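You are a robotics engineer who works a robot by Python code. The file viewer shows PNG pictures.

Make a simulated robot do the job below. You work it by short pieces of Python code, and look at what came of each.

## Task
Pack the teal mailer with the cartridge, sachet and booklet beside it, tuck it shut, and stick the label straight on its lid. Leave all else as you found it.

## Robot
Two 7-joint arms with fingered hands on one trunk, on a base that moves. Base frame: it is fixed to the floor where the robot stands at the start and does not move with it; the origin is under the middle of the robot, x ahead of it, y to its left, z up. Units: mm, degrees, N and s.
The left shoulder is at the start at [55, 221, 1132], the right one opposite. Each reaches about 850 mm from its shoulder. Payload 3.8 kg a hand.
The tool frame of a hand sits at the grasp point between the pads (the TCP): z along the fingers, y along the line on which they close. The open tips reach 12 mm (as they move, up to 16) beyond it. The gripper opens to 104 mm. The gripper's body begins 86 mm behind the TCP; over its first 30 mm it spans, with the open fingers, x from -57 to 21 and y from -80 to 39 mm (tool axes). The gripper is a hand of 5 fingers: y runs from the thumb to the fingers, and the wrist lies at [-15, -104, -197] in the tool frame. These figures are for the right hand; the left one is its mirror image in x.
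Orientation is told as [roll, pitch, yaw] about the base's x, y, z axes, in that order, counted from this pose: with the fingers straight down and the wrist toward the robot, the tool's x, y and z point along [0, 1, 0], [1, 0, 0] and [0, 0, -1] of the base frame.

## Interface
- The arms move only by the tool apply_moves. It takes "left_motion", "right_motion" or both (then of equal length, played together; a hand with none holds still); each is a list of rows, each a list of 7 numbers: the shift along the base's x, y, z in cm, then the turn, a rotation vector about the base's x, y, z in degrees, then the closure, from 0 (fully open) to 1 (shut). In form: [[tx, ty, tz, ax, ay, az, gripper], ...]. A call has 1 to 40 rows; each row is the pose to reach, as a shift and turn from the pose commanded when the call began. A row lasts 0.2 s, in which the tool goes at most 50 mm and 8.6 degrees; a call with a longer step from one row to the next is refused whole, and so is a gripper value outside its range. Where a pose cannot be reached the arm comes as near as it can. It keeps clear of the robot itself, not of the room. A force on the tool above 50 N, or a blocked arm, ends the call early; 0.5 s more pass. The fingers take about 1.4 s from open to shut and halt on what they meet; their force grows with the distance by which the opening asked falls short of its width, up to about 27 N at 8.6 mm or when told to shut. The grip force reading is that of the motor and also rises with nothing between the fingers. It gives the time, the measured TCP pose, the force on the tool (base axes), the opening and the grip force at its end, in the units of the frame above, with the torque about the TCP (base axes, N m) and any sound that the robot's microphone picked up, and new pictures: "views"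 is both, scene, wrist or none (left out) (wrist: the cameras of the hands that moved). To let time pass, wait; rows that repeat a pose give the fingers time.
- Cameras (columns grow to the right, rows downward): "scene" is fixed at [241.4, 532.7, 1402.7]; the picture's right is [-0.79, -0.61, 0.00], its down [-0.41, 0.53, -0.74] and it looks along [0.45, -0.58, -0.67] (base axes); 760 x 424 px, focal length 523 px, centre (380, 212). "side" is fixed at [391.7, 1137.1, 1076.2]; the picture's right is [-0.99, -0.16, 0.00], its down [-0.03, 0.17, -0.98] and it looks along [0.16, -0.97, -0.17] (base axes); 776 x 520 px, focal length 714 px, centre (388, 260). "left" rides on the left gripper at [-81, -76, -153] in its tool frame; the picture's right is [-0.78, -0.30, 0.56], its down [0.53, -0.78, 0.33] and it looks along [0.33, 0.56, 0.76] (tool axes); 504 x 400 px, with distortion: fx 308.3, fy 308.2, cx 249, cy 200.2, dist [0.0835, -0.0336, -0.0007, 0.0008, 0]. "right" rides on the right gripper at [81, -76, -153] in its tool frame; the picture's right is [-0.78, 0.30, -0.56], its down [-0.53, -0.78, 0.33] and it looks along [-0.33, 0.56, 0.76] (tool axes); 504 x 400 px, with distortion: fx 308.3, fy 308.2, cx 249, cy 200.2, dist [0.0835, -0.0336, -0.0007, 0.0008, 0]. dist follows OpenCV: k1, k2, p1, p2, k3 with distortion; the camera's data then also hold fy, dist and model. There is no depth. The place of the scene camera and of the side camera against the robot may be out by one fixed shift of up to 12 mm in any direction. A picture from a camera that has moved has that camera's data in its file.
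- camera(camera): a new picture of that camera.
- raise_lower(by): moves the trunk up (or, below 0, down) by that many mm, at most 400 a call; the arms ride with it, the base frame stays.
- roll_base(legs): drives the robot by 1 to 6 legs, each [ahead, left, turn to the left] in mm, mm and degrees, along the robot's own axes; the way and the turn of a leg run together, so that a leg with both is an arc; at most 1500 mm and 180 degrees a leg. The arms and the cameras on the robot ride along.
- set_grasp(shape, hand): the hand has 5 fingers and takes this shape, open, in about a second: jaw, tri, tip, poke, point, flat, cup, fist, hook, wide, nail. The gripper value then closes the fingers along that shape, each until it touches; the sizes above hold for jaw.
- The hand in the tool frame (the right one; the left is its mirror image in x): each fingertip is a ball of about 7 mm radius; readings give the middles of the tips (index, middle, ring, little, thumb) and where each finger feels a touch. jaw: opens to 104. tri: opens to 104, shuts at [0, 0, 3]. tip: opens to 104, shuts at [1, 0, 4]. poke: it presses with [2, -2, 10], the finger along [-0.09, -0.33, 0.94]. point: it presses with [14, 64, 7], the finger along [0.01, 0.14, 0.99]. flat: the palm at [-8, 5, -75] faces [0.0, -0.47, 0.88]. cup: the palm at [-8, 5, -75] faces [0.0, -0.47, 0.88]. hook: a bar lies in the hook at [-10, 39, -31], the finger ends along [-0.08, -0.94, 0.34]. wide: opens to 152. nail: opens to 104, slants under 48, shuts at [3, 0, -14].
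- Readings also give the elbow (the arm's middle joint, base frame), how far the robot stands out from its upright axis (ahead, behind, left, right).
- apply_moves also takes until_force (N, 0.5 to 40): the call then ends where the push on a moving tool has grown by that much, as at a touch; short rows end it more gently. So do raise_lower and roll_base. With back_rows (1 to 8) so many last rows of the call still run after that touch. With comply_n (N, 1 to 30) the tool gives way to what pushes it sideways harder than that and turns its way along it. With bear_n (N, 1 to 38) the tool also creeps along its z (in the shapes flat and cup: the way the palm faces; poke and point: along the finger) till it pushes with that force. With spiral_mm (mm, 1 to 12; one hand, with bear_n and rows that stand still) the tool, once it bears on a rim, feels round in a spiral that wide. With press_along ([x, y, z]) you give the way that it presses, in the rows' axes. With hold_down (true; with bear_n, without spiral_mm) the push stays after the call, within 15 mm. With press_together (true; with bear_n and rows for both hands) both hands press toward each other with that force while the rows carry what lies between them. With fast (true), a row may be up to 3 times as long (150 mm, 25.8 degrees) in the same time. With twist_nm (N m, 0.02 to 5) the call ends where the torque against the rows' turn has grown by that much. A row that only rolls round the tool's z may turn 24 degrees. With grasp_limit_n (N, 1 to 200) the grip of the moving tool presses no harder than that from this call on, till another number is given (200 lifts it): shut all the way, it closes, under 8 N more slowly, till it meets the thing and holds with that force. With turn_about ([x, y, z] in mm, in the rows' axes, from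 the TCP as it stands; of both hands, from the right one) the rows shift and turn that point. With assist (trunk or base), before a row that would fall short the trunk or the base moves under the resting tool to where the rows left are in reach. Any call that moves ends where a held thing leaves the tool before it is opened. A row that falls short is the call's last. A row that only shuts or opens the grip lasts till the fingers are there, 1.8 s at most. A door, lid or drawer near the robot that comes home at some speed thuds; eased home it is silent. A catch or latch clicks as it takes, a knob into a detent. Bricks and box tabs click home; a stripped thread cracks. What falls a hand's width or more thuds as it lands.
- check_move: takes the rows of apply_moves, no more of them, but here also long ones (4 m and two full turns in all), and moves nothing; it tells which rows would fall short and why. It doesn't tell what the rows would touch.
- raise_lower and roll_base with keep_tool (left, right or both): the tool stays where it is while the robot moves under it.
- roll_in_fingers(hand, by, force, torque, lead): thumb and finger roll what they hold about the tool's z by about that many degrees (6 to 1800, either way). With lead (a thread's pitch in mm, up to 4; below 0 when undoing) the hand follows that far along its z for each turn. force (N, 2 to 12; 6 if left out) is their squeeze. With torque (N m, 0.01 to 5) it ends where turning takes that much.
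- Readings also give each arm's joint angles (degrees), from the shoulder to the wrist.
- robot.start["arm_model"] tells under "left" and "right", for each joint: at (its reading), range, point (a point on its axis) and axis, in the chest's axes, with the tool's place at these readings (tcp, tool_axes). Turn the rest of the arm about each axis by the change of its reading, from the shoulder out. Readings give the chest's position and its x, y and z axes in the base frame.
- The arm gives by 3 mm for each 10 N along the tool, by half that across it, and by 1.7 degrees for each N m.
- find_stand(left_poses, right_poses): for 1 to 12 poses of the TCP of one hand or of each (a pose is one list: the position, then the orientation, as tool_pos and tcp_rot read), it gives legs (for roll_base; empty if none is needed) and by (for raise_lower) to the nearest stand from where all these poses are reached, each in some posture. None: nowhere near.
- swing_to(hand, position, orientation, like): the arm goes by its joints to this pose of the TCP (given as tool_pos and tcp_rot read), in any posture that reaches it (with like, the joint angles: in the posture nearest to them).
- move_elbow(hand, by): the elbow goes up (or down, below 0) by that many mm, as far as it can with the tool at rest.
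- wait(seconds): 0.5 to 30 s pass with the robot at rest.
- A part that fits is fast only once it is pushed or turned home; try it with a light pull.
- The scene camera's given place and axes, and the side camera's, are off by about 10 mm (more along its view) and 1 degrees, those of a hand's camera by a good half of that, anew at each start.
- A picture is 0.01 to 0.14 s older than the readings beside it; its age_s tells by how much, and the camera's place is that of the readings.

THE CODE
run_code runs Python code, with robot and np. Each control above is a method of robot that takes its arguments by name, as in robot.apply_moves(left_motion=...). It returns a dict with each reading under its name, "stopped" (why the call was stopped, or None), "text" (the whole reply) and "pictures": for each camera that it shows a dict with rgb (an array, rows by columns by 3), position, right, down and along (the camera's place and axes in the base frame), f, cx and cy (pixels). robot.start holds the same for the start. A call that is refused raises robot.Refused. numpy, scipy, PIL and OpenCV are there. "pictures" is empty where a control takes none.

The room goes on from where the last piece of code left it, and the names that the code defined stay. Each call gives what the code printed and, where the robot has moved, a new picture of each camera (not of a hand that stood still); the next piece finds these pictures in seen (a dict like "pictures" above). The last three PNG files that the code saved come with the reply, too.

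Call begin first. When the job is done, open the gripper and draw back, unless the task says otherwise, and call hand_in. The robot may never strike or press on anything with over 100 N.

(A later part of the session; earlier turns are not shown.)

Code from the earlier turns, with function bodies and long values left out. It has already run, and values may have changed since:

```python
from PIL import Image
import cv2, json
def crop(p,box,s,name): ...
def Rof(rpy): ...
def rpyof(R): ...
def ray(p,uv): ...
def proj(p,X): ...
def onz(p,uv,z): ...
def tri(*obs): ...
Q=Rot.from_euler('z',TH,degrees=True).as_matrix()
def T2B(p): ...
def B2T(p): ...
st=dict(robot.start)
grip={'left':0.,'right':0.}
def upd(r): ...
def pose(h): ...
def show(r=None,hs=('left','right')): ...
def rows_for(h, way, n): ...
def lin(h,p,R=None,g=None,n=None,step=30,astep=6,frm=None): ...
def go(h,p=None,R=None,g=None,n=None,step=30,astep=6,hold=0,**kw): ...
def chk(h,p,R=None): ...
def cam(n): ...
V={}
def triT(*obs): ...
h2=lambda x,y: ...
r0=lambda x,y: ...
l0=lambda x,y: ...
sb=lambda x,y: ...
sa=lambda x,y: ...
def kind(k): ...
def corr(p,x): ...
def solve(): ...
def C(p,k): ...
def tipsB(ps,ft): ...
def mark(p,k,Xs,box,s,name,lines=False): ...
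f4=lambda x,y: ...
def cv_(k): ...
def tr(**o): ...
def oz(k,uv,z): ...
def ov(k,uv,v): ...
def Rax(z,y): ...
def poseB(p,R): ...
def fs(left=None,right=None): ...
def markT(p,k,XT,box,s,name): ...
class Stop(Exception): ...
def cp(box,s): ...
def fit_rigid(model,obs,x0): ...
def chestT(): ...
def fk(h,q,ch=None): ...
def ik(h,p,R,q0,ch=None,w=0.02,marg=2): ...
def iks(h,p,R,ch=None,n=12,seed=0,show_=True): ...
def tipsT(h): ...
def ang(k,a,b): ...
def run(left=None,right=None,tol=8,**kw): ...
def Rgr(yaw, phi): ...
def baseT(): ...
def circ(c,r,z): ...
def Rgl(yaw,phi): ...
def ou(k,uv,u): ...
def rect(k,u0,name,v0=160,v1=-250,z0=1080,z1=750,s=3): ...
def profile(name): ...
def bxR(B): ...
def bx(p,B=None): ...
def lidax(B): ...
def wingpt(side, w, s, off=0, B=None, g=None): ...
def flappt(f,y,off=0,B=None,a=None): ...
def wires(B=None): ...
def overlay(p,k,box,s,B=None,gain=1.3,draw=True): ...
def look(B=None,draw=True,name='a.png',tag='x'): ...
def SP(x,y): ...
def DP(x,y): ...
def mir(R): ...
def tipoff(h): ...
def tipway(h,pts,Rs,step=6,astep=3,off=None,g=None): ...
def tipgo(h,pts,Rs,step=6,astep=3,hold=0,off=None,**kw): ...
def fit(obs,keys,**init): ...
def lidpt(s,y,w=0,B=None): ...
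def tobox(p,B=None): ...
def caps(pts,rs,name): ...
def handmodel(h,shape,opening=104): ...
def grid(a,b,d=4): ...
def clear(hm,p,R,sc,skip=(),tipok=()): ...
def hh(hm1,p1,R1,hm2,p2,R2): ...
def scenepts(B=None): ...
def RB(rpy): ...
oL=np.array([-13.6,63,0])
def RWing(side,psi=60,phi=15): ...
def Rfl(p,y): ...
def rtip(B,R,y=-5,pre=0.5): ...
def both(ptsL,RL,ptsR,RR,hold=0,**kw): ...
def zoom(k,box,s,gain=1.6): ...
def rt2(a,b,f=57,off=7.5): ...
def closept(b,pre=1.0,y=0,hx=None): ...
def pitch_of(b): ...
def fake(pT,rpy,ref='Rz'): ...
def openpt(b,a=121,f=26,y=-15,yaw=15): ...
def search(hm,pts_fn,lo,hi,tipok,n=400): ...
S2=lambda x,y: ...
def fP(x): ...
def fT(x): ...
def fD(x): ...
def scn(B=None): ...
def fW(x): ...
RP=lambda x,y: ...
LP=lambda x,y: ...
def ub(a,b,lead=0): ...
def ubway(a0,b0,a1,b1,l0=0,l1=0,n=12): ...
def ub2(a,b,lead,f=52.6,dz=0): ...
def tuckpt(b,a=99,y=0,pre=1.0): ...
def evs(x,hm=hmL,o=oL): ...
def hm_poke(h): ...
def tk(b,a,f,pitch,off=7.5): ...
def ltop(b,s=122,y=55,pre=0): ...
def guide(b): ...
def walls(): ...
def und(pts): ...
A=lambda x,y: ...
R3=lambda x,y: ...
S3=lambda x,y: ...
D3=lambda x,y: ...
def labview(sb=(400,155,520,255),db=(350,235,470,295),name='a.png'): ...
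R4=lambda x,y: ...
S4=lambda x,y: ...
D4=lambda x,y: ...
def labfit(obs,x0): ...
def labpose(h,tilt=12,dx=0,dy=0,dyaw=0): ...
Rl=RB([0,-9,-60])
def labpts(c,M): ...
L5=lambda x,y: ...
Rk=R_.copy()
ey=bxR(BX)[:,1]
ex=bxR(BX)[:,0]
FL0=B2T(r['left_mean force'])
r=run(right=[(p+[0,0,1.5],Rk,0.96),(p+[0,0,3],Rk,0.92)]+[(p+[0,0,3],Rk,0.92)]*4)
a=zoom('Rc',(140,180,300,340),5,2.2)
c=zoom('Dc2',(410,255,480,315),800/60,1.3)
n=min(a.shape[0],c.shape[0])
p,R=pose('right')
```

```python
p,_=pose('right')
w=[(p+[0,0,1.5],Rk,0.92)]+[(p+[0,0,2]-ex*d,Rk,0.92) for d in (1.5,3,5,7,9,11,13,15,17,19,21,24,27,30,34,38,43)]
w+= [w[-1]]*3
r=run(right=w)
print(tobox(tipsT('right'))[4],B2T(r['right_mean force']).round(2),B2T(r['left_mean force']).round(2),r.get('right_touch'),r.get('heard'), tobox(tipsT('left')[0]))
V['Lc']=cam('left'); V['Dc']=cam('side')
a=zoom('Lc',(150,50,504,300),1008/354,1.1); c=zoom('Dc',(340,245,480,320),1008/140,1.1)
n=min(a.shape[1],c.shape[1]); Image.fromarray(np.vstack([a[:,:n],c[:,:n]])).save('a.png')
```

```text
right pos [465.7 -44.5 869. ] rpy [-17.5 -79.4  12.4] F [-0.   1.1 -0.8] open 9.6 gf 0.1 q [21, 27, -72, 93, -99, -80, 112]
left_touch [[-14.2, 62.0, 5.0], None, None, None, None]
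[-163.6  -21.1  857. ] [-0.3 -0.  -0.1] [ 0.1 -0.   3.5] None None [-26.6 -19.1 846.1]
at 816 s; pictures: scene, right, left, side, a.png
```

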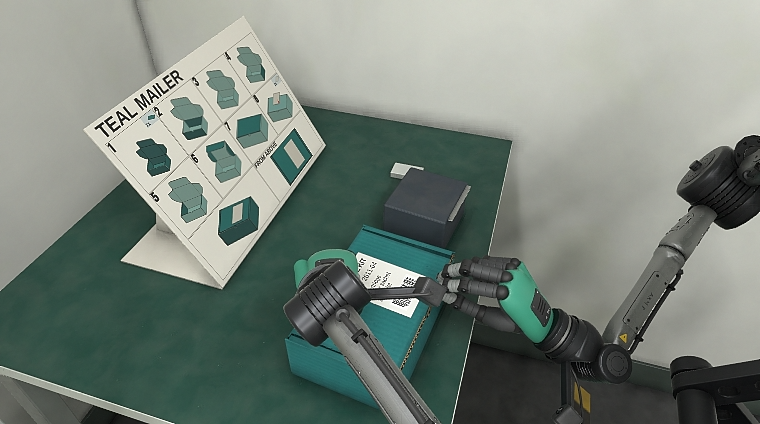

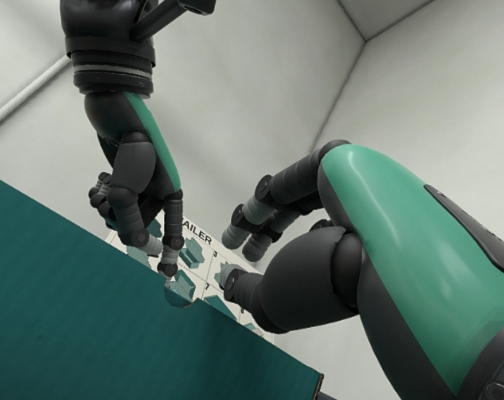

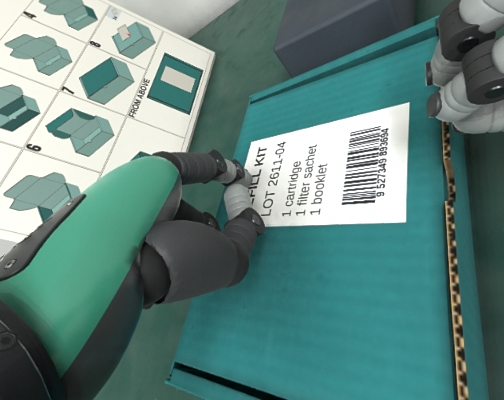

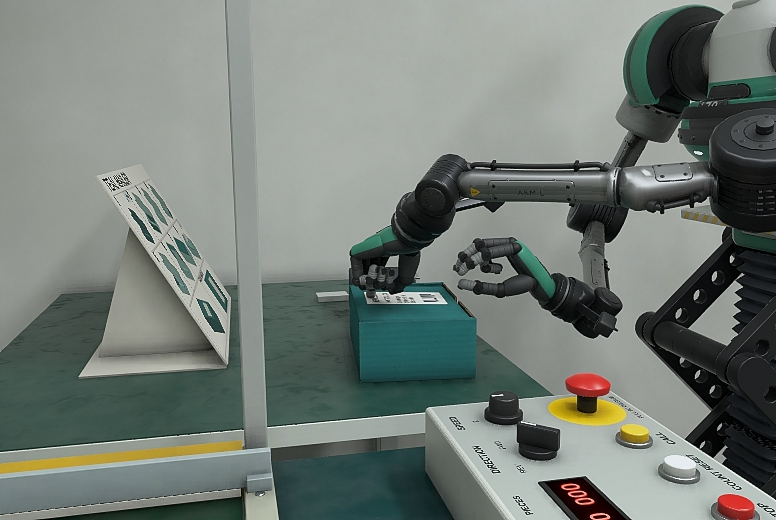

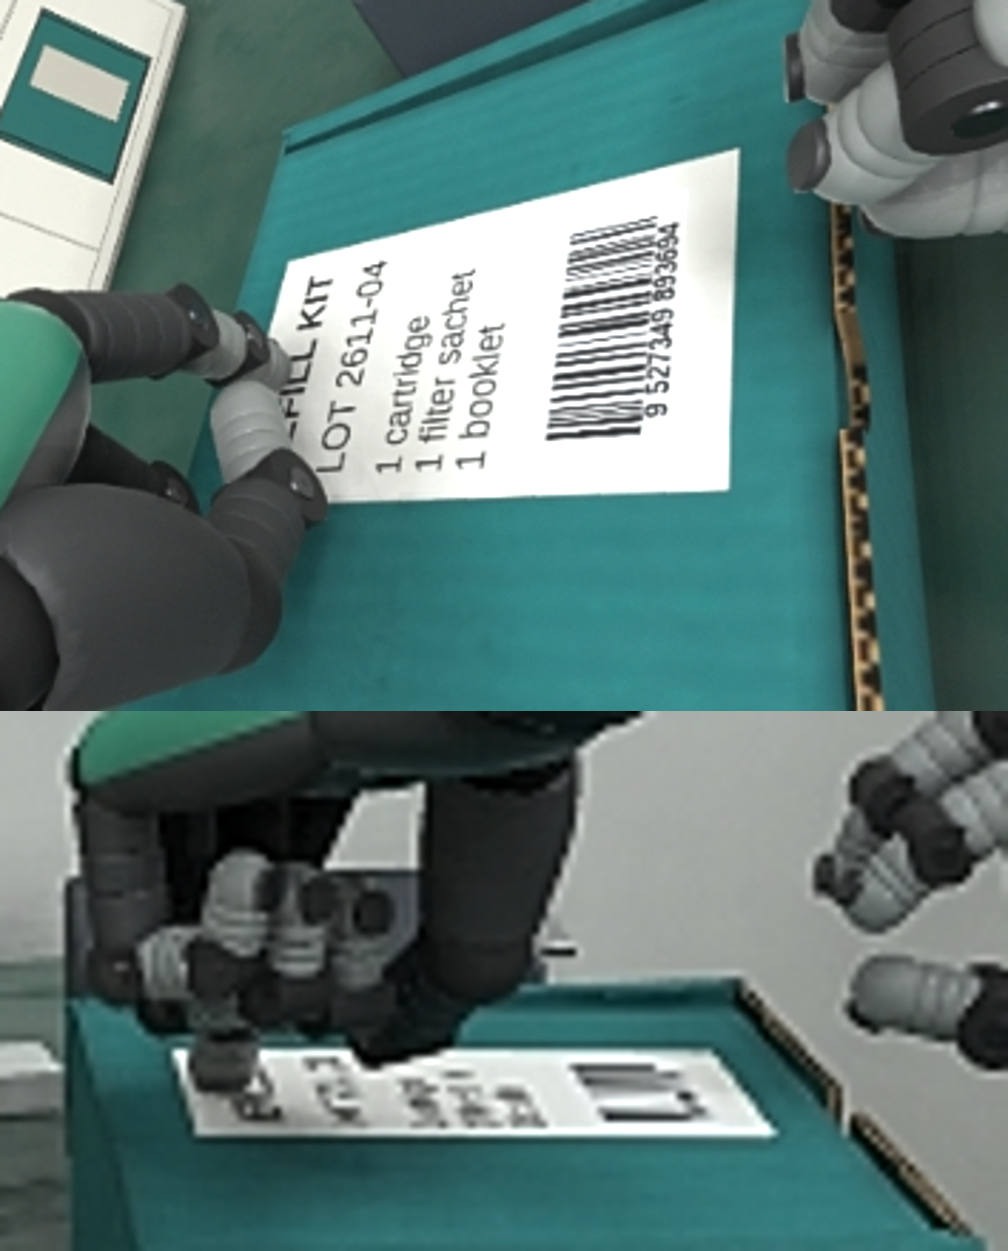

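```python
p,_=pose('right'); go('right',p-ex*25+[0,0,40],Rk,step=12)
t=tobox(tipsT('left')[0])
r=tipgo('left',[bx([t[0],t[1],852])],Rl,step=2,off=oL)
r=tipgo('left',[bx([-10,10,900]),bx([20,40,950])],Rl,step=15,hold=2,off=oL)
V['Lc']=cam('left'); V['Dc']=cam('side'); V['Sc']=cam('scene')
```

```text
right pos [441.  -42.5 909.8] rpy [-17.5 -79.4  12.4] F [-0.4  0.1 -0.2] open 9.6 gf 0.1 q [18, 31, -72, 105, -98, -79, 104]
left_touch [[-13.7, 62.0, 3.7], None, None, None, None]
left pos [589.4   4.2 842.1] rpy [  0.5  -8.7 -65.6] F [-0.  -0.3 -0.8] open 95.9 gf 0.0 q [61, 22, -62, 70, 80, -50, -36]
  tip [601.8 -56.7 850.9] meanF  [651.0, 354.0, 388.0, 417.0]
left pos [639.3  62.1 939.8] rpy [  0.   -8.8 -65.2] F [-0.   0.9  0.1] open 0.0 gf 0.1 q [72, 23, -55, 61, 87, -62, -41]
  tip [653.1   0.5 949.6] meanF [0.79, 0.32, -0.01] [702.0, 354.0, 392.0, 417.0]
at 821 s; pictures: scene, right, left, side
```

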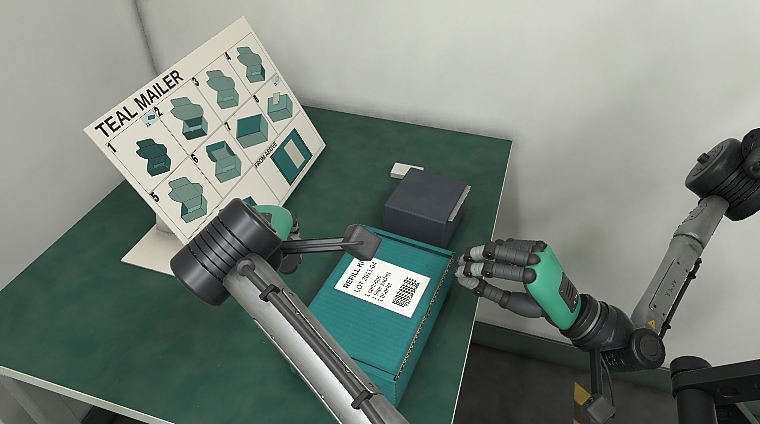

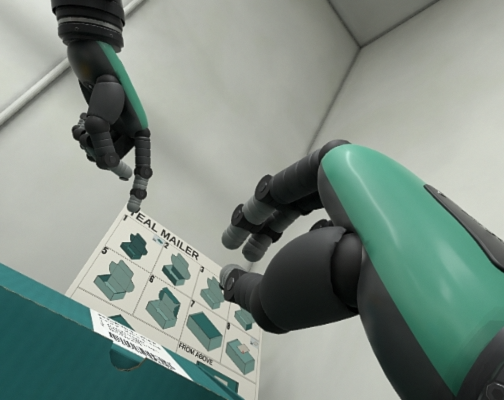

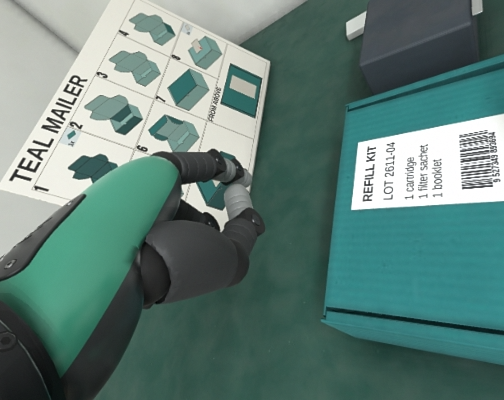

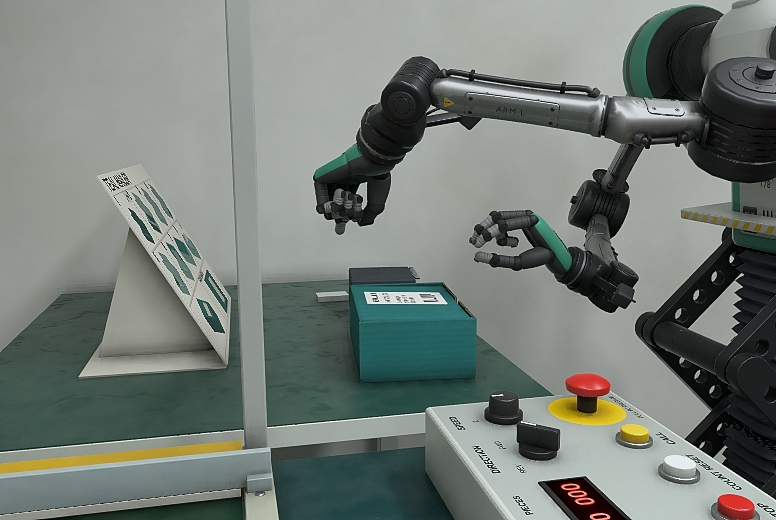

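```python
r=tipgo('left',[bx([-25,45,930])],Rl,step=15,hold=2,off=oL)
V['Lc']=cam('left'); V['Sc']=cam('scene')
def rect(k,s=3.5,gain=1.1):
    Xs=np.arange(20,-170,-1/s); Ys=np.arange(135,-135,-1/s)
    XX,YY=np.meshgrid(Xs,Ys,indexing='ij'); ZZ=839.5+XX*2/150
    P=bx(np.c_[XX.ravel(),YY.ravel(),ZZ.ravel()])@Q.T
    uv=proj(cv_(k),P).reshape(XX.shape+(2,)).astype(np.float32)
    im=cv2.remap(V[k]['rgb'],uv[...,0],uv[...,1],cv2.INTER_CUBIC)
    return np.clip(im*gain,0,255).astype(np.uint8),Xs,Ys
def labmeas(im,Xs,Ys):
    m=(im[...,0]>150).astype(np.uint8); m=cv2.morphologyEx(m,cv2.MORPH_CLOSE,np.ones((15,15),np.uint8))
    cs,_=cv2.findContours(m,cv2.RETR_EXTERNAL,cv2.CHAIN_APPROX_NONE); c=max(cs,key=cv2.contourArea)
    (cx,cy),(w,h),a=cv2.minAreaRect(c); s=1/abs(Xs[1]-Xs[0])
    print('label centre X %.1f Y %.1f size %.1f x %.1f angle %.2f'%(Xs[0]-cy/s,Ys[0]-cx/s,w/s,h/s,(a+45)%90-45))
a,Xs,Ys=rect('Lc'); labmeas(a,Xs,Ys); b,_,_=rect('Sc'); labmeas(b,Xs,Ys)
for im in (a,b):
    for X in (0,-150): cv2.line(im,(0,int((20-X)*3.5)),(im.shape[1],int((20-X)*3.5)),(255,60,60),1)
    for Y in (118,-118): cv2.line(im,(int((135-Y)*3.5),0),(int((135-Y)*3.5),im.shape[0]),(255,60,60),1)
Image.fromarray(np.vstack([a,b])).save('a.png')
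```

```text
left pos [595.8  69.6 919.4] rpy [  0.1  -9.1 -65.6] F [ 0.3 -0.1  0.6] open 0.0 gf 0.1 q [65, 32, -57, 76, 86, -59, -36]
  tip [609.1   7.9 929.5] meanF [-0.19, 0.39, 0.26] [658.0, 354.0, 433.0, 417.0]
label centre X -74.6 Y -22.4 size 77.6 x 116.9 angle 1.53
label centre X -82.4 Y 3.8 size 35.4 x 101.5 angle 1.01
at 823 s; pictures: scene, left, side, a.png
```

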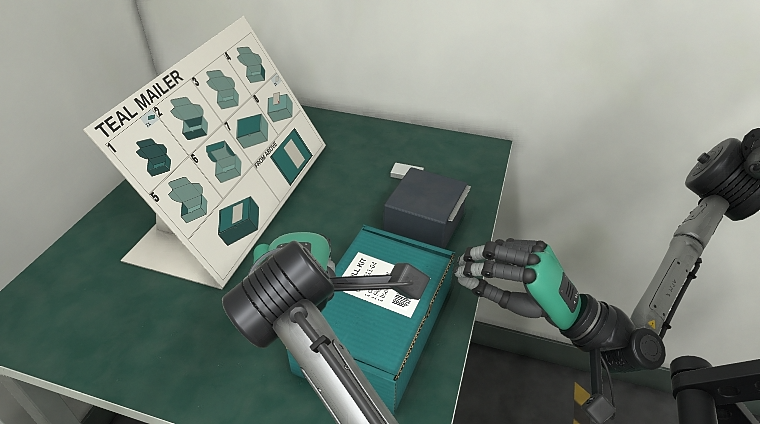

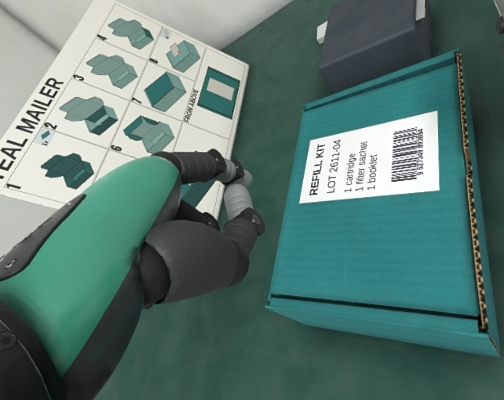

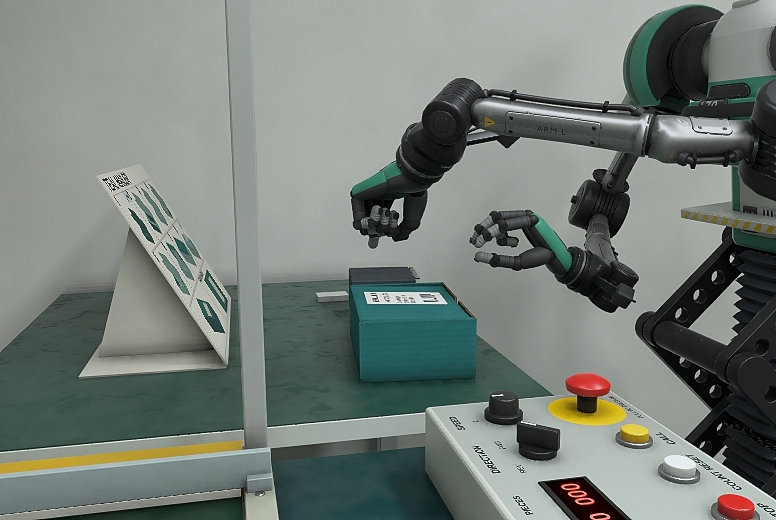

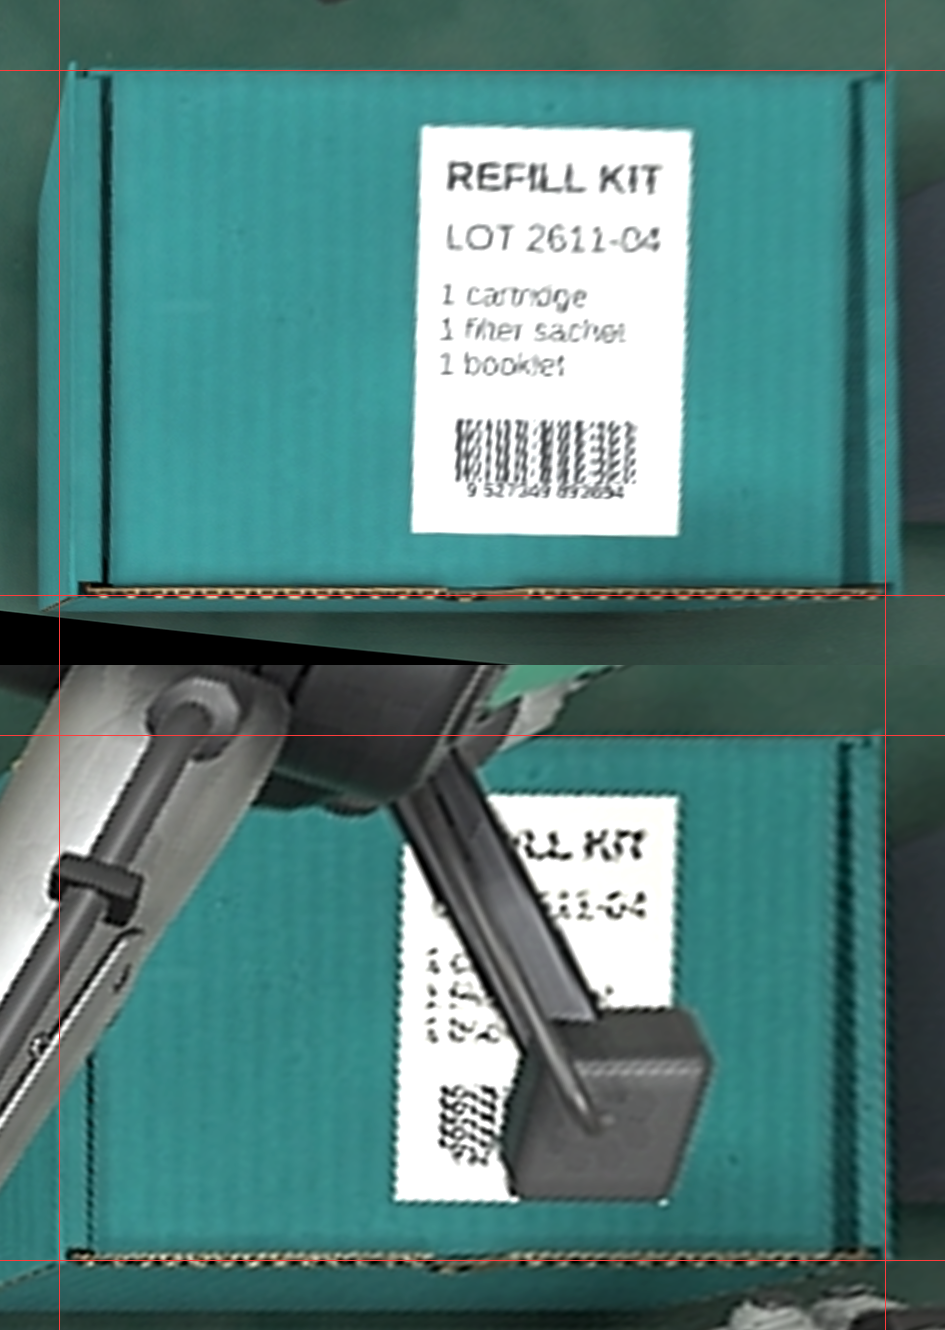

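```python
go('right',[430,-170,950],Rk,step=25)
print(st['stands out'])
def presslab(X,Y,N=7,rows=6):
    zl=839.5+X*2/150+7
    t=tobox(tipsT('left')[0])
    pts=[bx([X,Y,zl+9]),bx([X,Y,zl+3])]
    w=tipway('left',pts,Rl,10,3,oL); w+=[w[-1]]
    _q=run(left=w)
    r=robot.apply_moves(left_motion=[[0,0,0,0,0,0,grip['left']]]*rows,bear_n=N,press_along=[0,0,-1]); upd(r)
    print('>>',(X,Y),'tip',tobox(tipsT('left')[0]),'F',B2T(r['left_wrist_force']).round(1),'mean',B2T(r['left_mean force']).round(1) if 'left_mean force' in r else '',[i for i,a in enumerate(r.get('left_touch') or []) if a],r.get('heard'),r.get('stopped'),'t',r['time'])
    t=tobox(tipsT('left')[0])
    run(left=tipway('left',[bx([t[0],t[1],zl+9])],Rl,5,3,oL))
    return r
tipgo('left',[bx([-75,-20,880])],Rl,step=20,off=oL)
r=presslab(-75,-20)
print(r['text'][:600])
```

```text
right pos [ 429.4 -170.2  947.7] rpy [-17.1 -79.4  12.1] F [ 0.3 -0.9 -0.1] open 9.6 gf 0.1 q [13, 57, -65, 122, -93, -80, 113]
[658.0, 354.0, 432.0, 524.0]
left pos [538.3   8.8 872.2] rpy [  0.1  -9.1 -65.1] F [ 0.2 -0.2 -0.2] open 0.0 gf 0.1 q [59, 32, -62, 88, 75, -51, -22]
  tip [552.1 -52.8 882.3] meanF  [601.0, 354.0, 430.0, 524.0]
left pos [542.   11.  836.6] rpy [  0.   -9.1 -65.1] F [0.4 0.  0.3] open 0.0 gf 0.0 q [56, 30, -62, 84, 75, -48, -26]
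>> (-75, -20) tip [-73.1 -19.6 844. ] F [-1.2  1.3  6.4] mean [-0.4  0.8  4.2] [0] None None t 828.6
left pos [540.3  11.3 840.8] rpy [ -0.3  -7.8 -65.4] F [-0.2  0.4  0.1] open 0.0 gf 0.0 q [57, 30, -62, 84, 75, -50, -26]
time: 828.6
left_tool_pos: [503.8, 199.7, 832.1]
left_tcp_rot: [0.0, -10.0, -44.6]
left_wrist_force: [-1.6, 0.8, 6.4]
left_mean force: [-0.66, 0.66, 4.18]
left_torque: [-0.42, -0.26, -0.02]
left_opening: 0.0
left_grip_force: 0.1
left_shape: point
left_fingertips: [[-14.1, 63.7, -0.9], [10.1, -7.3, -57.9], [24.7, -9.8, -63.6], [36.8, -9.8, -66.6], [-16.9, 29.7, -27.2]]
left_touch: [[-14.6, 63.0, 3.9], -, -, -, -]
left_joint angles: [55.1, 30.0, -61.9, 83.8, 75.4, -47.1, -28.0]
left_elbow: [107.6, 420.3, 1022.4]
right_tool_pos: [461.3, -8.7, 947.9]
right_tcp_rot: [-17.3, -79.4, 32.7]
right_wrist
at 830 s; pictures: scene, right, left, side
```

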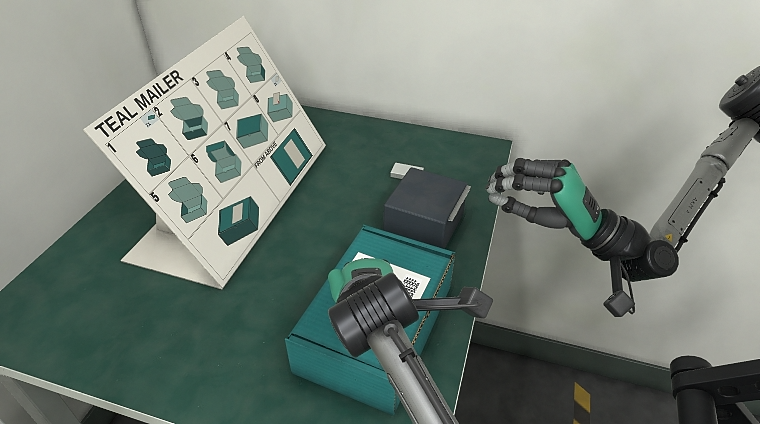

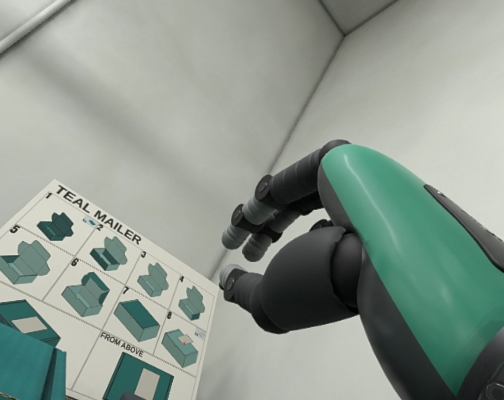

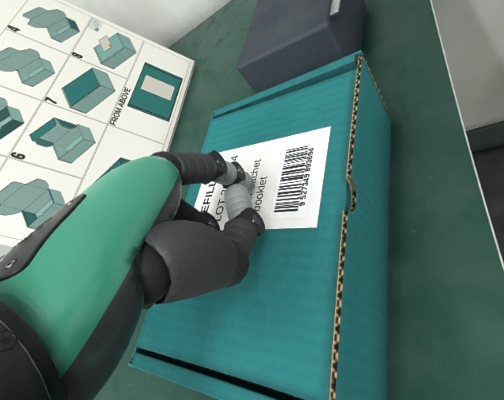

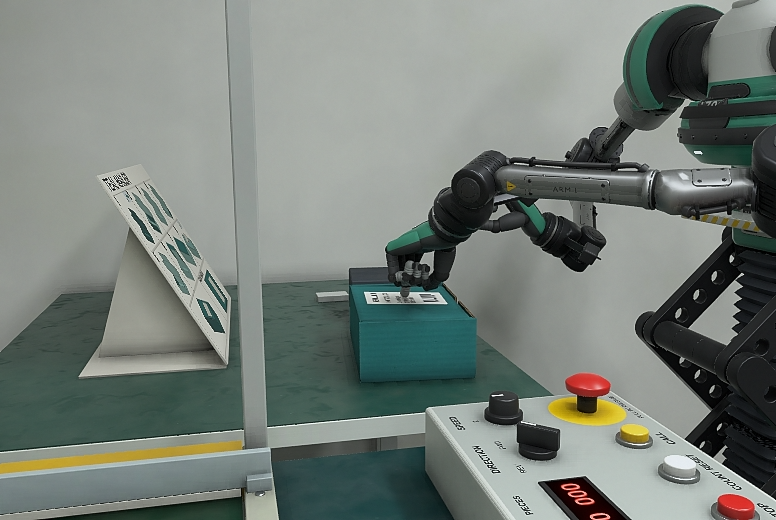

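```python
for X,Y in [(-50,-20),(-25,-20),(-25,9),(-50,9),(-75,9),(-100,10),(-125,10),(-125,-19)]:
    r=presslab(X,Y,7,8)
    if r.get('stopped'): break
```

```text
left pos [564.9   6.4 838.3] rpy [  0.   -9.3 -65.7] F [-0.3  0.   1.2] open 95.9 gf 0.0 q [58, 26, -61, 77, 77, -50, -32]
>> (-50, -20) tip [-51.7 -22.4 844.4] F [-0.6  1.   5.9] mean [-0.5  1.4  4.4] [0] None None t 832.8
left pos [563.1   6.  841.5] rpy [  0.2  -8.1 -65. ] F [-0.   0.8 -0.4] open 95.9 gf 0.2 q [58, 26, -62, 78, 76, -50, -29]
left pos [592.5   4.4 839.8] rpy [ -0.   -8.6 -65.5] F [ 0.9 -0.7  0.4] open 0.1 gf 0.1 q [60, 21, -60, 68, 79, -51, -37]
>> (-25, -20) tip [-23.4 -19.6 845.8] F [-0.5  0.9  6.1] mean [-0.3  1.2  4.8] [0] None None t 837.1
left pos [591.5   5.  840.9] rpy [  0.1  -8.1 -65.4] F [ 0.5 -0.4  0.3] open 95.9 gf 0.0 q [61, 21, -60, 68, 79, -52, -36]
left pos [593.3  34.8 839.7] rpy [  0.   -9.  -65.5] F [-0.6  0.7  0.9] open 95.9 gf 0.0 q [59, 25, -58, 70, 81, -52, -40]
>> (-25, 9) tip [-25.4  10.7 845.4] F [-1.   2.4  8.7] mean [-0.7  1.4  4.4] [0] None None t 841.5
left pos [592.4  34.3 839. ] rpy [ -0.   -8.  -65.3] F [0.2 0.2 0.8] open 95.8 gf 0.1 q [59, 24, -58, 70, 80, -53, -38]
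left pos [567.2  38.2 840.5] rpy [  0.   -8.8 -65.2] F [ 0.4 -0.1  0.1] open 95.8 gf 0.0 q [56, 29, -58, 78, 79, -52, -34]
>> (-50, 9) tip [-49.6  10.  845.6] F [-1.7  2.   6.3] mean [-0.4  1.1  3.7] [0] None None t 845.3
left pos [568.   38.9 841.5] rpy [  0.1  -8.3 -65.2] F [-1.  -0.2 -0.2] open 96.0 gf 0.1 q [56, 29, -58, 78, 78, -52, -34]
left pos [540.9  36.4 838.5] rpy [ -0.4  -8.6 -65.7] F [ 0.3  0.5 -0.4] open 0.0 gf 0.0 q [54, 32, -58, 85, 77, -51, -31]
>> (-75, 9) tip [-76.4   7.2 842.9] F [-2.1  1.4  6.5] mean [-0.5  1.2  4.3] [0] None None t 849.9
left pos [542.6  36.1 840.2] rpy [  0.2  -8.4 -65. ] F [-0.4  0.   0.1] open 96.2 gf 0.1 q [54, 32, -58, 86, 75, -51, -29]
left pos [515.3  44.8 838.6] rpy [  0.3  -8.8 -65.4] F [-0.7  0.2  0.3] open 0.1 gf 0.1 q [50, 37, -58, 93, 74, -50, -27]
>> (-100, 10) tip [-100.3   10.6  844.3] F [-0.4  1.7  7.7] mean [-0.4  1.   3.7] [0] None None t 854.1
left pos [516.8  43.4 838.7] rpy [ -0.1  -8.3 -65.4] F [-0.5 -0.4 -0.2] open 96.0 gf 0.1 q [51, 36, -58, 92, 74, -51, -26]
left pos [494.   43.4 838.9] rpy [ -0.2  -8.8 -65.3] F [ 0.1 -0.5  0.3] open 0.0 gf 0.1 q [48, 39, -58, 98, 72, -50, -23]
>> (-125, 10) tip [-123.1    9.4  841.8] F [-0.4  1.8  7.2] mean [-0.4  1.2  3.4] [0] None None t 858.2
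left pos [493.7  43.7 840.4] rpy [  0.   -8.5 -65.2] F [ 0.5  0.3 -1. ] open 95.8 gf 0.0 q [48, 39, -57, 98, 71, -50, -23]
left pos [490.   15.1 837.9] rpy [  0.   -8.4 -65.2] F [-0.2  0.6  0.3] open 0.0 gf 0.0 q [49, 35, -59, 98, 67, -50, -19]
>> (-125, -19) tip [-124.4  -21.6  842.2] F [-0.6  1.4  6.6] mean [0.  1.  4.1] [0] None None t 862.6
left pos [490.2  15.2 839.2] rpy [  0.4  -8.1 -65.8] F [-0.4 -0.3  0.4] open 96.1 gf 0.0 q [49, 35, -59, 98, 67, -51, -19]
at 864 s; pictures: scene, left, side
```

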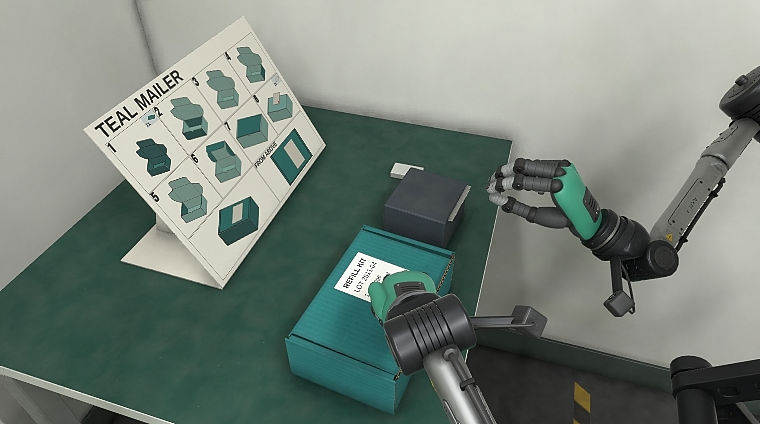

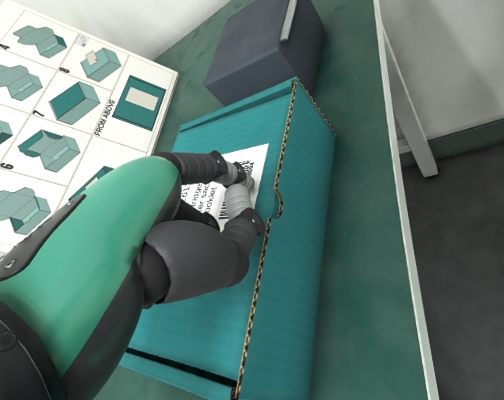

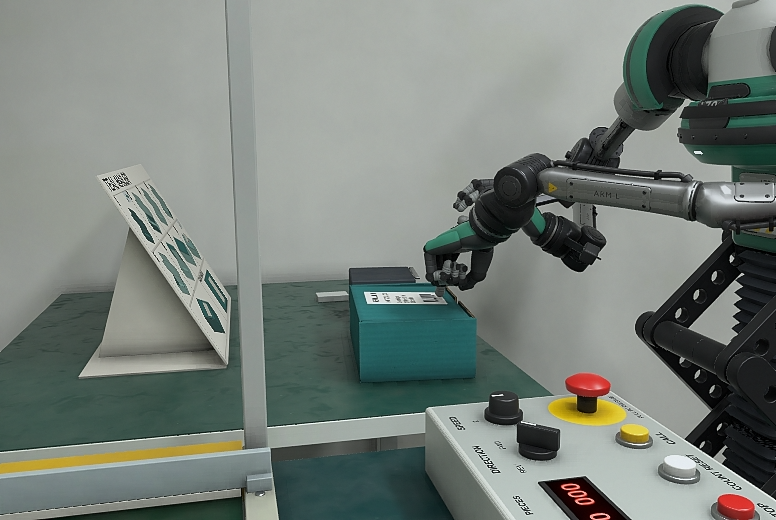

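```python
for X,Y in [(-100,-19),(-125,-47),(-100,-47),(-75,-48),(-50,-48),(-25,-49)]:
    r=presslab(X,Y,7,9)
    if r.get('stopped'): break
r=presslab(-75,-20,9,16)
tipgo('left',[bx([-70,-10,880]),bx([-25,45,930])],Rl,step=15,hold=2,off=oL)
V['Lc']=cam('left')
a,Xs,Ys=rect('Lc'); labmeas(a,Xs,Ys); Image.fromarray(a).save('a.png')
```

```text
left pos [514.4  13.3 839.9] rpy [ -0.5  -9.3 -65. ] F [-0.7 -0.7  0.2] open 0.0 gf 0.1 q [51, 32, -58, 92, 70, -50, -23]
>> (-100, -19) tip [-98.2 -20.1 842.2] F [-0.4  1.4  7.5] mean [-0.7  1.3  4.1] [0] None None t 867.2
left pos [515.9  12.4 840.2] rpy [  0.4  -7.7 -65.2] F [0.3 0.2 0.4] open 96.0 gf 0.1 q [52, 32, -58, 92, 68, -52, -22]
left pos [487.9 -12.8 837.9] rpy [ -0.2  -8.9 -65.4] F [-0.2  0.2 -1.3] open 0.0 gf 0.0 q [49, 31, -60, 97, 64, -51, -16]
>> (-125, -47) tip [-125.7  -46.6  842. ] F [-0.3  1.5  6.7] mean [-0.1  1.5  4.6] [0] None None t 871.7
left pos [486.6 -12.  839.5] rpy [  0.3  -8.2 -65.3] F [ 0.1 -0.8 -0.3] open 95.9 gf 0.1 q [49, 31, -60, 97, 62, -52, -15]
left pos [514.5 -14.9 837.7] rpy [  0.1  -8.9 -65.6] F [ 0.1 -0.   0.6] open 95.9 gf 0.0 q [51, 28, -59, 90, 66, -51, -20]
>> (-100, -47) tip [-99.2 -48.2 842.3] F [-0.6  3.3  6.6] mean [-0.5  1.3  4. ] [0] None None t 876.1
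left pos [512.5 -16.4 839.8] rpy [ -0.2  -8.2 -65. ] F [-0.1  0.7 -0.1] open 95.9 gf 0.0 q [52, 28, -59, 90, 65, -52, -19]
left pos [537.  -16.8 838. ] rpy [ -0.3  -8.5 -65.7] F [ 0.7 -0.1  0.4] open 95.9 gf 0.1 q [54, 24, -58, 83, 69, -52, -25]
>> (-75, -48) tip [-75.2 -47.8 844.3] F [0.5 1.3 4.5] mean [-0.2  1.8  4.8] [0] None None t 880.9
left pos [536.  -17.8 841.6] rpy [  0.3  -8.4 -65.2] F [ 0.4 -0.6  0. ] open 95.9 gf 0.0 q [54, 25, -58, 84, 67, -52, -23]
left pos [562.6 -19.9 836.8] rpy [  0.2  -8.8 -65.6] F [ 0.7 -0.2 -0.1] open 0.0 gf 0.2 q [56, 21, -58, 76, 71, -52, -29]
>> (-50, -48) tip [-48.5 -49.3 844.7] F [-0.9  0.9  8. ] mean [-0.4  1.4  5. ] [0] None None t 885.6
left pos [561.8 -21.2 840.5] rpy [ -0.2  -8.1 -65.3] F [ 0.4  1.  -0.2] open 95.9 gf 0.1 q [56, 21, -58, 76, 70, -53, -28]
left pos [587.8 -23.3 840.1] rpy [ -0.1  -8.7 -65.1] F [ 0.8  0.2 -1. ] open 0.0 gf 0.0 q [58, 17, -56, 67, 73, -52, -34]
>> (-25, -49) tip [-24.6 -48.1 846.2] F [-2.6  1.5  6.3] mean [-0.4  1.1  4.4] [0] None None t 890.0
left pos [586.8 -23.7 840.8] rpy [  0.5  -8.3 -65.6] F [-0.4  0.5  0.8] open 95.8 gf 0.1 q [58, 17, -56, 68, 72, -53, -34]
left_touch [[-12.9, 57.7, 7.9], None, None, None, None]
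left pos [539.6  10.7 838.7] rpy [ -0.2  -8.8 -65.4] F [-0.4 -1.1  0. ] open 0.1 gf 0.1 q [52, 28, -55, 85, 71, -53, -28]
>> (-75, -20) tip [-75.  -19.8 843.9] F [-0.8  1.2  7.6] mean [-0.8  1.5  7.1] [0] None None t 896.6
left pos [542.7  11.3 839.2] rpy [  0.1  -7.9 -65.2] F [-0.2  0.4  0.1] open 95.9 gf 0.1 q [52, 27, -56, 84, 70, -54, -27]
left_touch [[-13.2, 58.5, 8.3], None, None, None, None]
left pos [592.7  69.9 919.8] rpy [ -0.1  -8.6 -65. ] F [-0.4 -0.1 -0.4] open 95.9 gf 0.0 q [60, 29, -49, 78, 80, -63, -35]
  tip [606.    7.5 928.7] meanF [-0.11, -0.26, -0.17] [655.0, 354.0, 424.0, 524.0]
label centre X -74.6 Y -22.6 size 77.5 x 117.0 angle 1.61
at 900 s; pictures: scene, left, side, a.png
```

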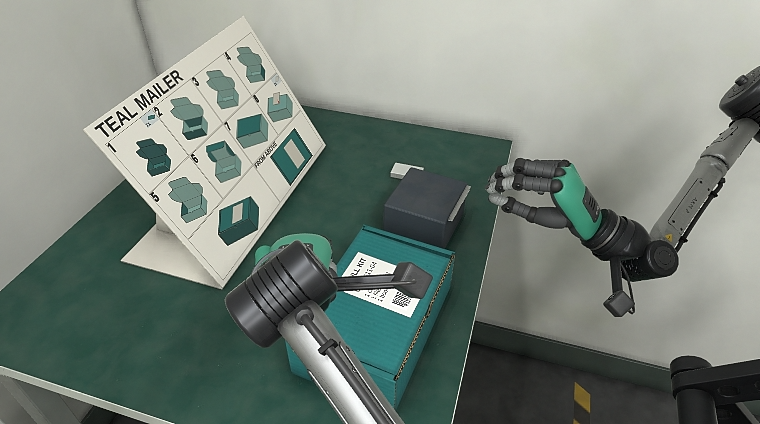

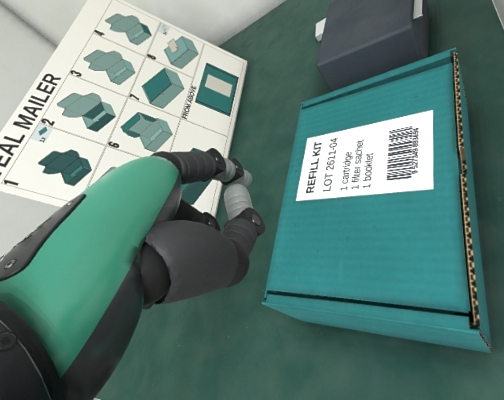

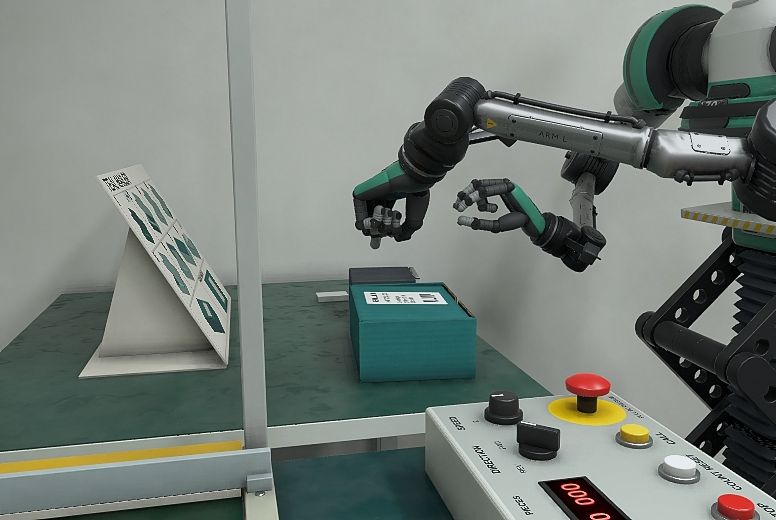

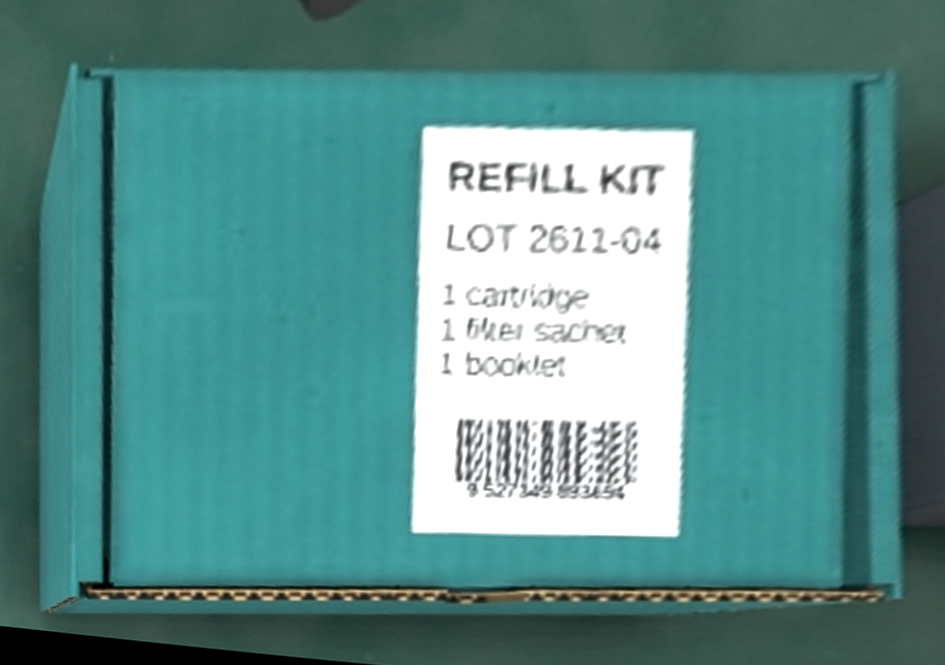

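```python
a0=a.copy()
tipgo('left',[bx([-70,-10,880]),bx([-75,-22,855]),bx([-75,-22,848.5])],Rl,step=15,hold=1,off=oL)
r=robot.apply_moves(left_motion=[[0,0,0,0,0,0,0]]*7,bear_n=3,press_along=[0,0,-1]); upd(r)
print(tobox(tipsT('left')[0]),B2T(r['left_wrist_force']).round(1))
V['D0']=cam('side'); V['L0']=cam('left')
d=T2B(ey)*0.1
for k in range(3):
    rows=[[*(d*s),0,0,0,0] for s in (1,2,2.3,2.3,2.3,2.3)]
    r=robot.apply_moves(left_motion=rows,bear_n=3,press_along=[0,0,-1]); upd(r)
    print(tobox(tipsT('left')[0]),B2T(r['left_wrist_force']).round(1),B2T(r['left_mean force']).round(1),r.get('left_touch'),r.get('heard'))
t=tobox(tipsT('left')[0])
tipgo('left',[bx([t[0],t[1],856])],Rl,step=4,off=oL)
tipgo('left',[bx([-70,-10,880]),bx([-25,45,930])],Rl,step=15,hold=2,off=oL)
V['Lc']=cam('left')
a,Xs,Ys=rect('Lc'); labmeas(a,Xs,Ys); Image.fromarray(np.vstack([a0,a])).save('a.png')
```

```text
left pos [539.9   8.6 837.7] rpy [  0.1  -9.  -65.6] F [ 0.6 -0.4 -1.2] open 95.9 gf 0.1 q [51, 27, -55, 85, 71, -53, -28]
  tip [552.5 -53.9 847. ] meanF  [602.0, 354.0, 414.0, 524.0]
[-75.9 -21.1 843.6] [0.7 1.1 2.6]
[-75.4 -20.9 844.2] [-0.2 -0.8  3. ] [-0.  -0.6  2.2] [[-13.6, 63.3, 4.0], None, None, None, None] None
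[-75.3 -17.6 845.1] [-0.5 -2.5  2.9] [ 0.3 -1.8  3.2] [[-13.6, 61.5, 5.5], None, None, None, None] None
[-76.8 -14.1 843.2] [-2.2 -1.3  3.3] [-0.5 -1.6  3. ] [[-13.2, 62.1, 5.1], None, None, None, None] None
left pos [539.9  17.7 844.8] rpy [  0.   -8.8 -65.2] F [ 0.5 -1.   0.7] open 0.3 gf 0.1 q [52, 28, -54, 86, 71, -54, -28]
  tip [552.8 -44.3 854.3] meanF  [603.0, 354.0, 419.0, 524.0]
left pos [597.5  69.1 921.7] rpy [ -0.1  -8.9 -65.2] F [-0.2 -0.2 -0.7] open 0.3 gf 0.0 q [61, 28, -49, 77, 80, -64, -36]
  tip [610.5   7.2 931.4] meanF [0.1, 0.49, 0.18] [658.0, 354.0, 421.0, 524.0]
label centre X -73.7 Y -20.5 size 76.9 x 116.2 angle 1.47
at 912 s; pictures: scene, left, side, a.png
```

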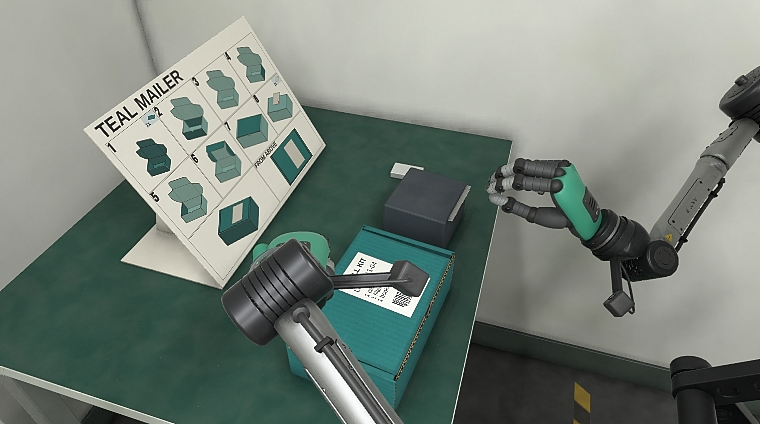

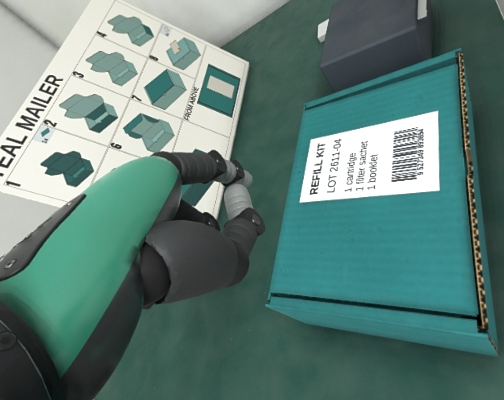

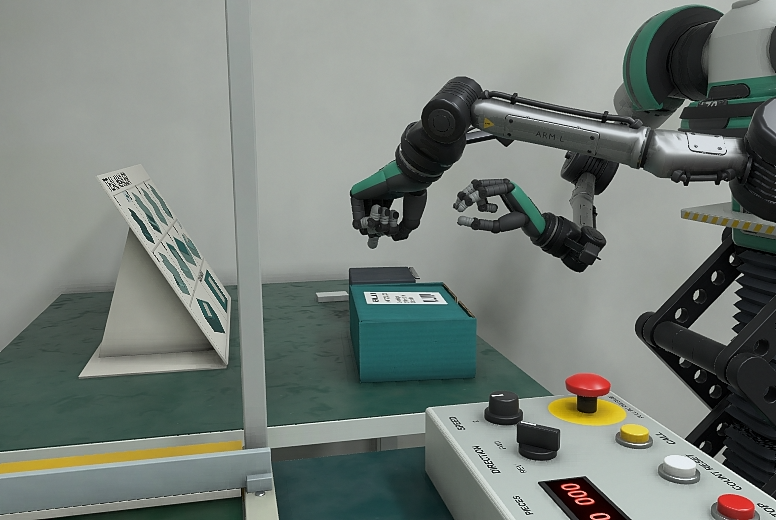

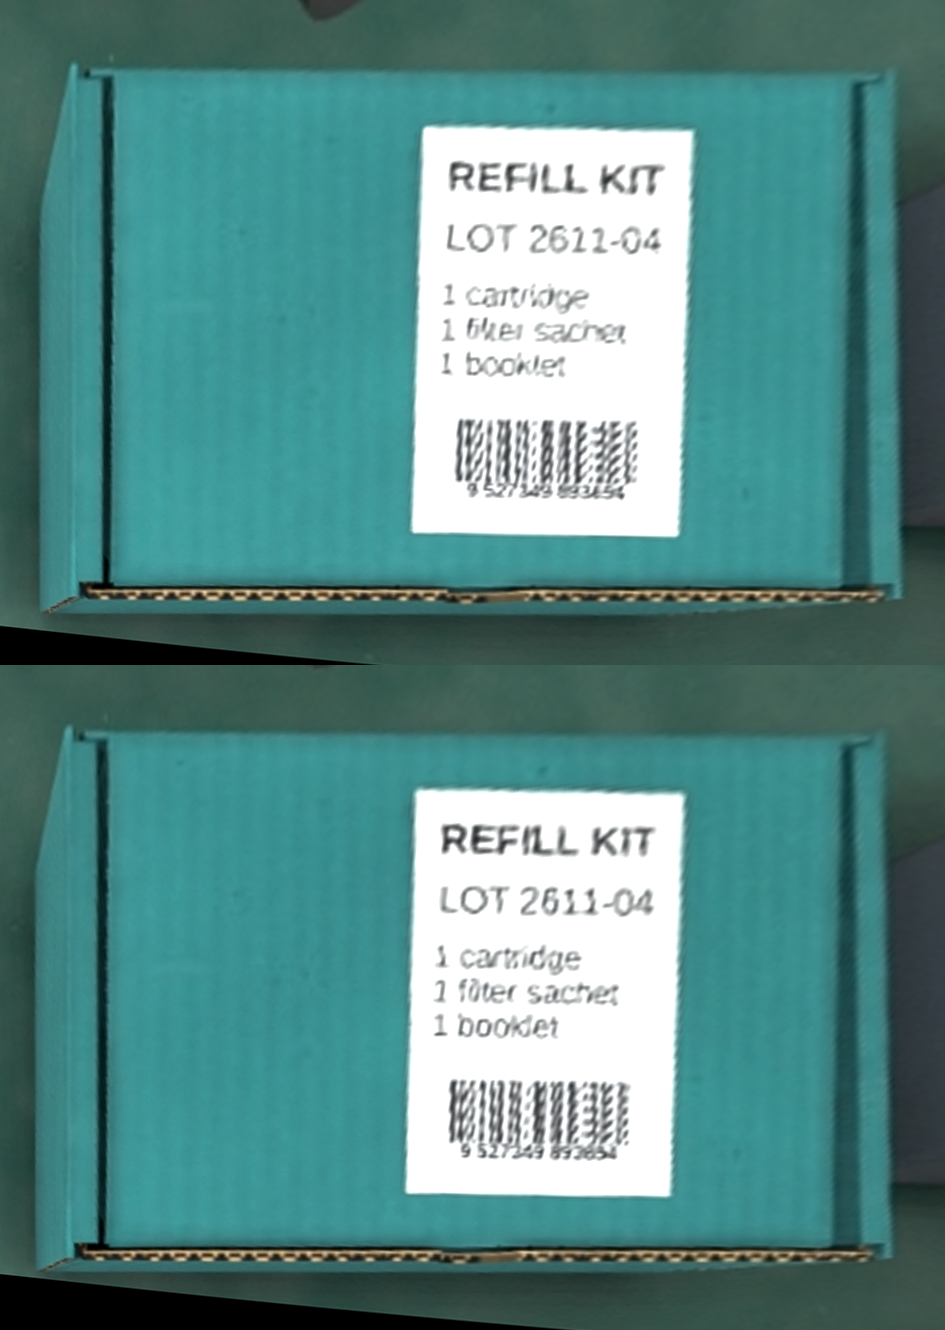

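```python
pl,_=pose('left')
go('left',pl+[-60,60,70],Rl,step=25)
go('left',[470,230,1000],Rl,step=25)
pr,_=pose('right')
grip['right']=0.0
go('right',pr+[-15,0,30],Rk,g=0.0,n=8,hold=2)
r=robot.set_grasp(shape='jaw',hand='left'); upd(r)
r=robot.wait(seconds=5); upd(r); print(r.get('heard'),st['left_opening'],st['right_opening'],st['stands out'],r.get('left_touch'),r.get('right_touch'))
V['Sf']=cam('scene'); V['Df']=cam('side')
s0=robot.start['pictures']
Image.fromarray(np.vstack([s0['scene']['rgb'],V['Sf']['rgb']])).resize((1140,1272),Image.BICUBIC).save('a.png')
a=zoom('Df',(300,250,500,400),5,1.3); b=zoom('Sf',(270,210,470,424),5*150/214,1.3)
n=min(len(a),len(b)); Image.fromarray(np.hstack([a[:n],b[:n]])).save('b.png')
```

```text
left pos [536.3 130.3 990. ] rpy [  0.2  -8.9 -65.2] F [ 0.  -0.4  0.3] open 0.3 gf 0.0 q [58, 45, -43, 97, 86, -69, -28]
left pos [ 469.8  226.1 1001.6] rpy [  0.3  -9.  -65.2] F [ 0.4  0.7 -0.4] open 0.3 gf 0.0 q [44, 66, -30, 110, 101, -67, -36]
right pos [ 413.5 -170.2  979.8] rpy [-17.4 -79.3  11.9] F [ 0.5  0.7 -0.5] open 96.2 gf 0.0 q [13, 61, -65, 130, -91, -81, 108]
None 95.7 96.2 [543.0, 354.0, 559.0, 533.0] None None
at 923 s; pictures: scene, right, left, side, a.png, b.png
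```

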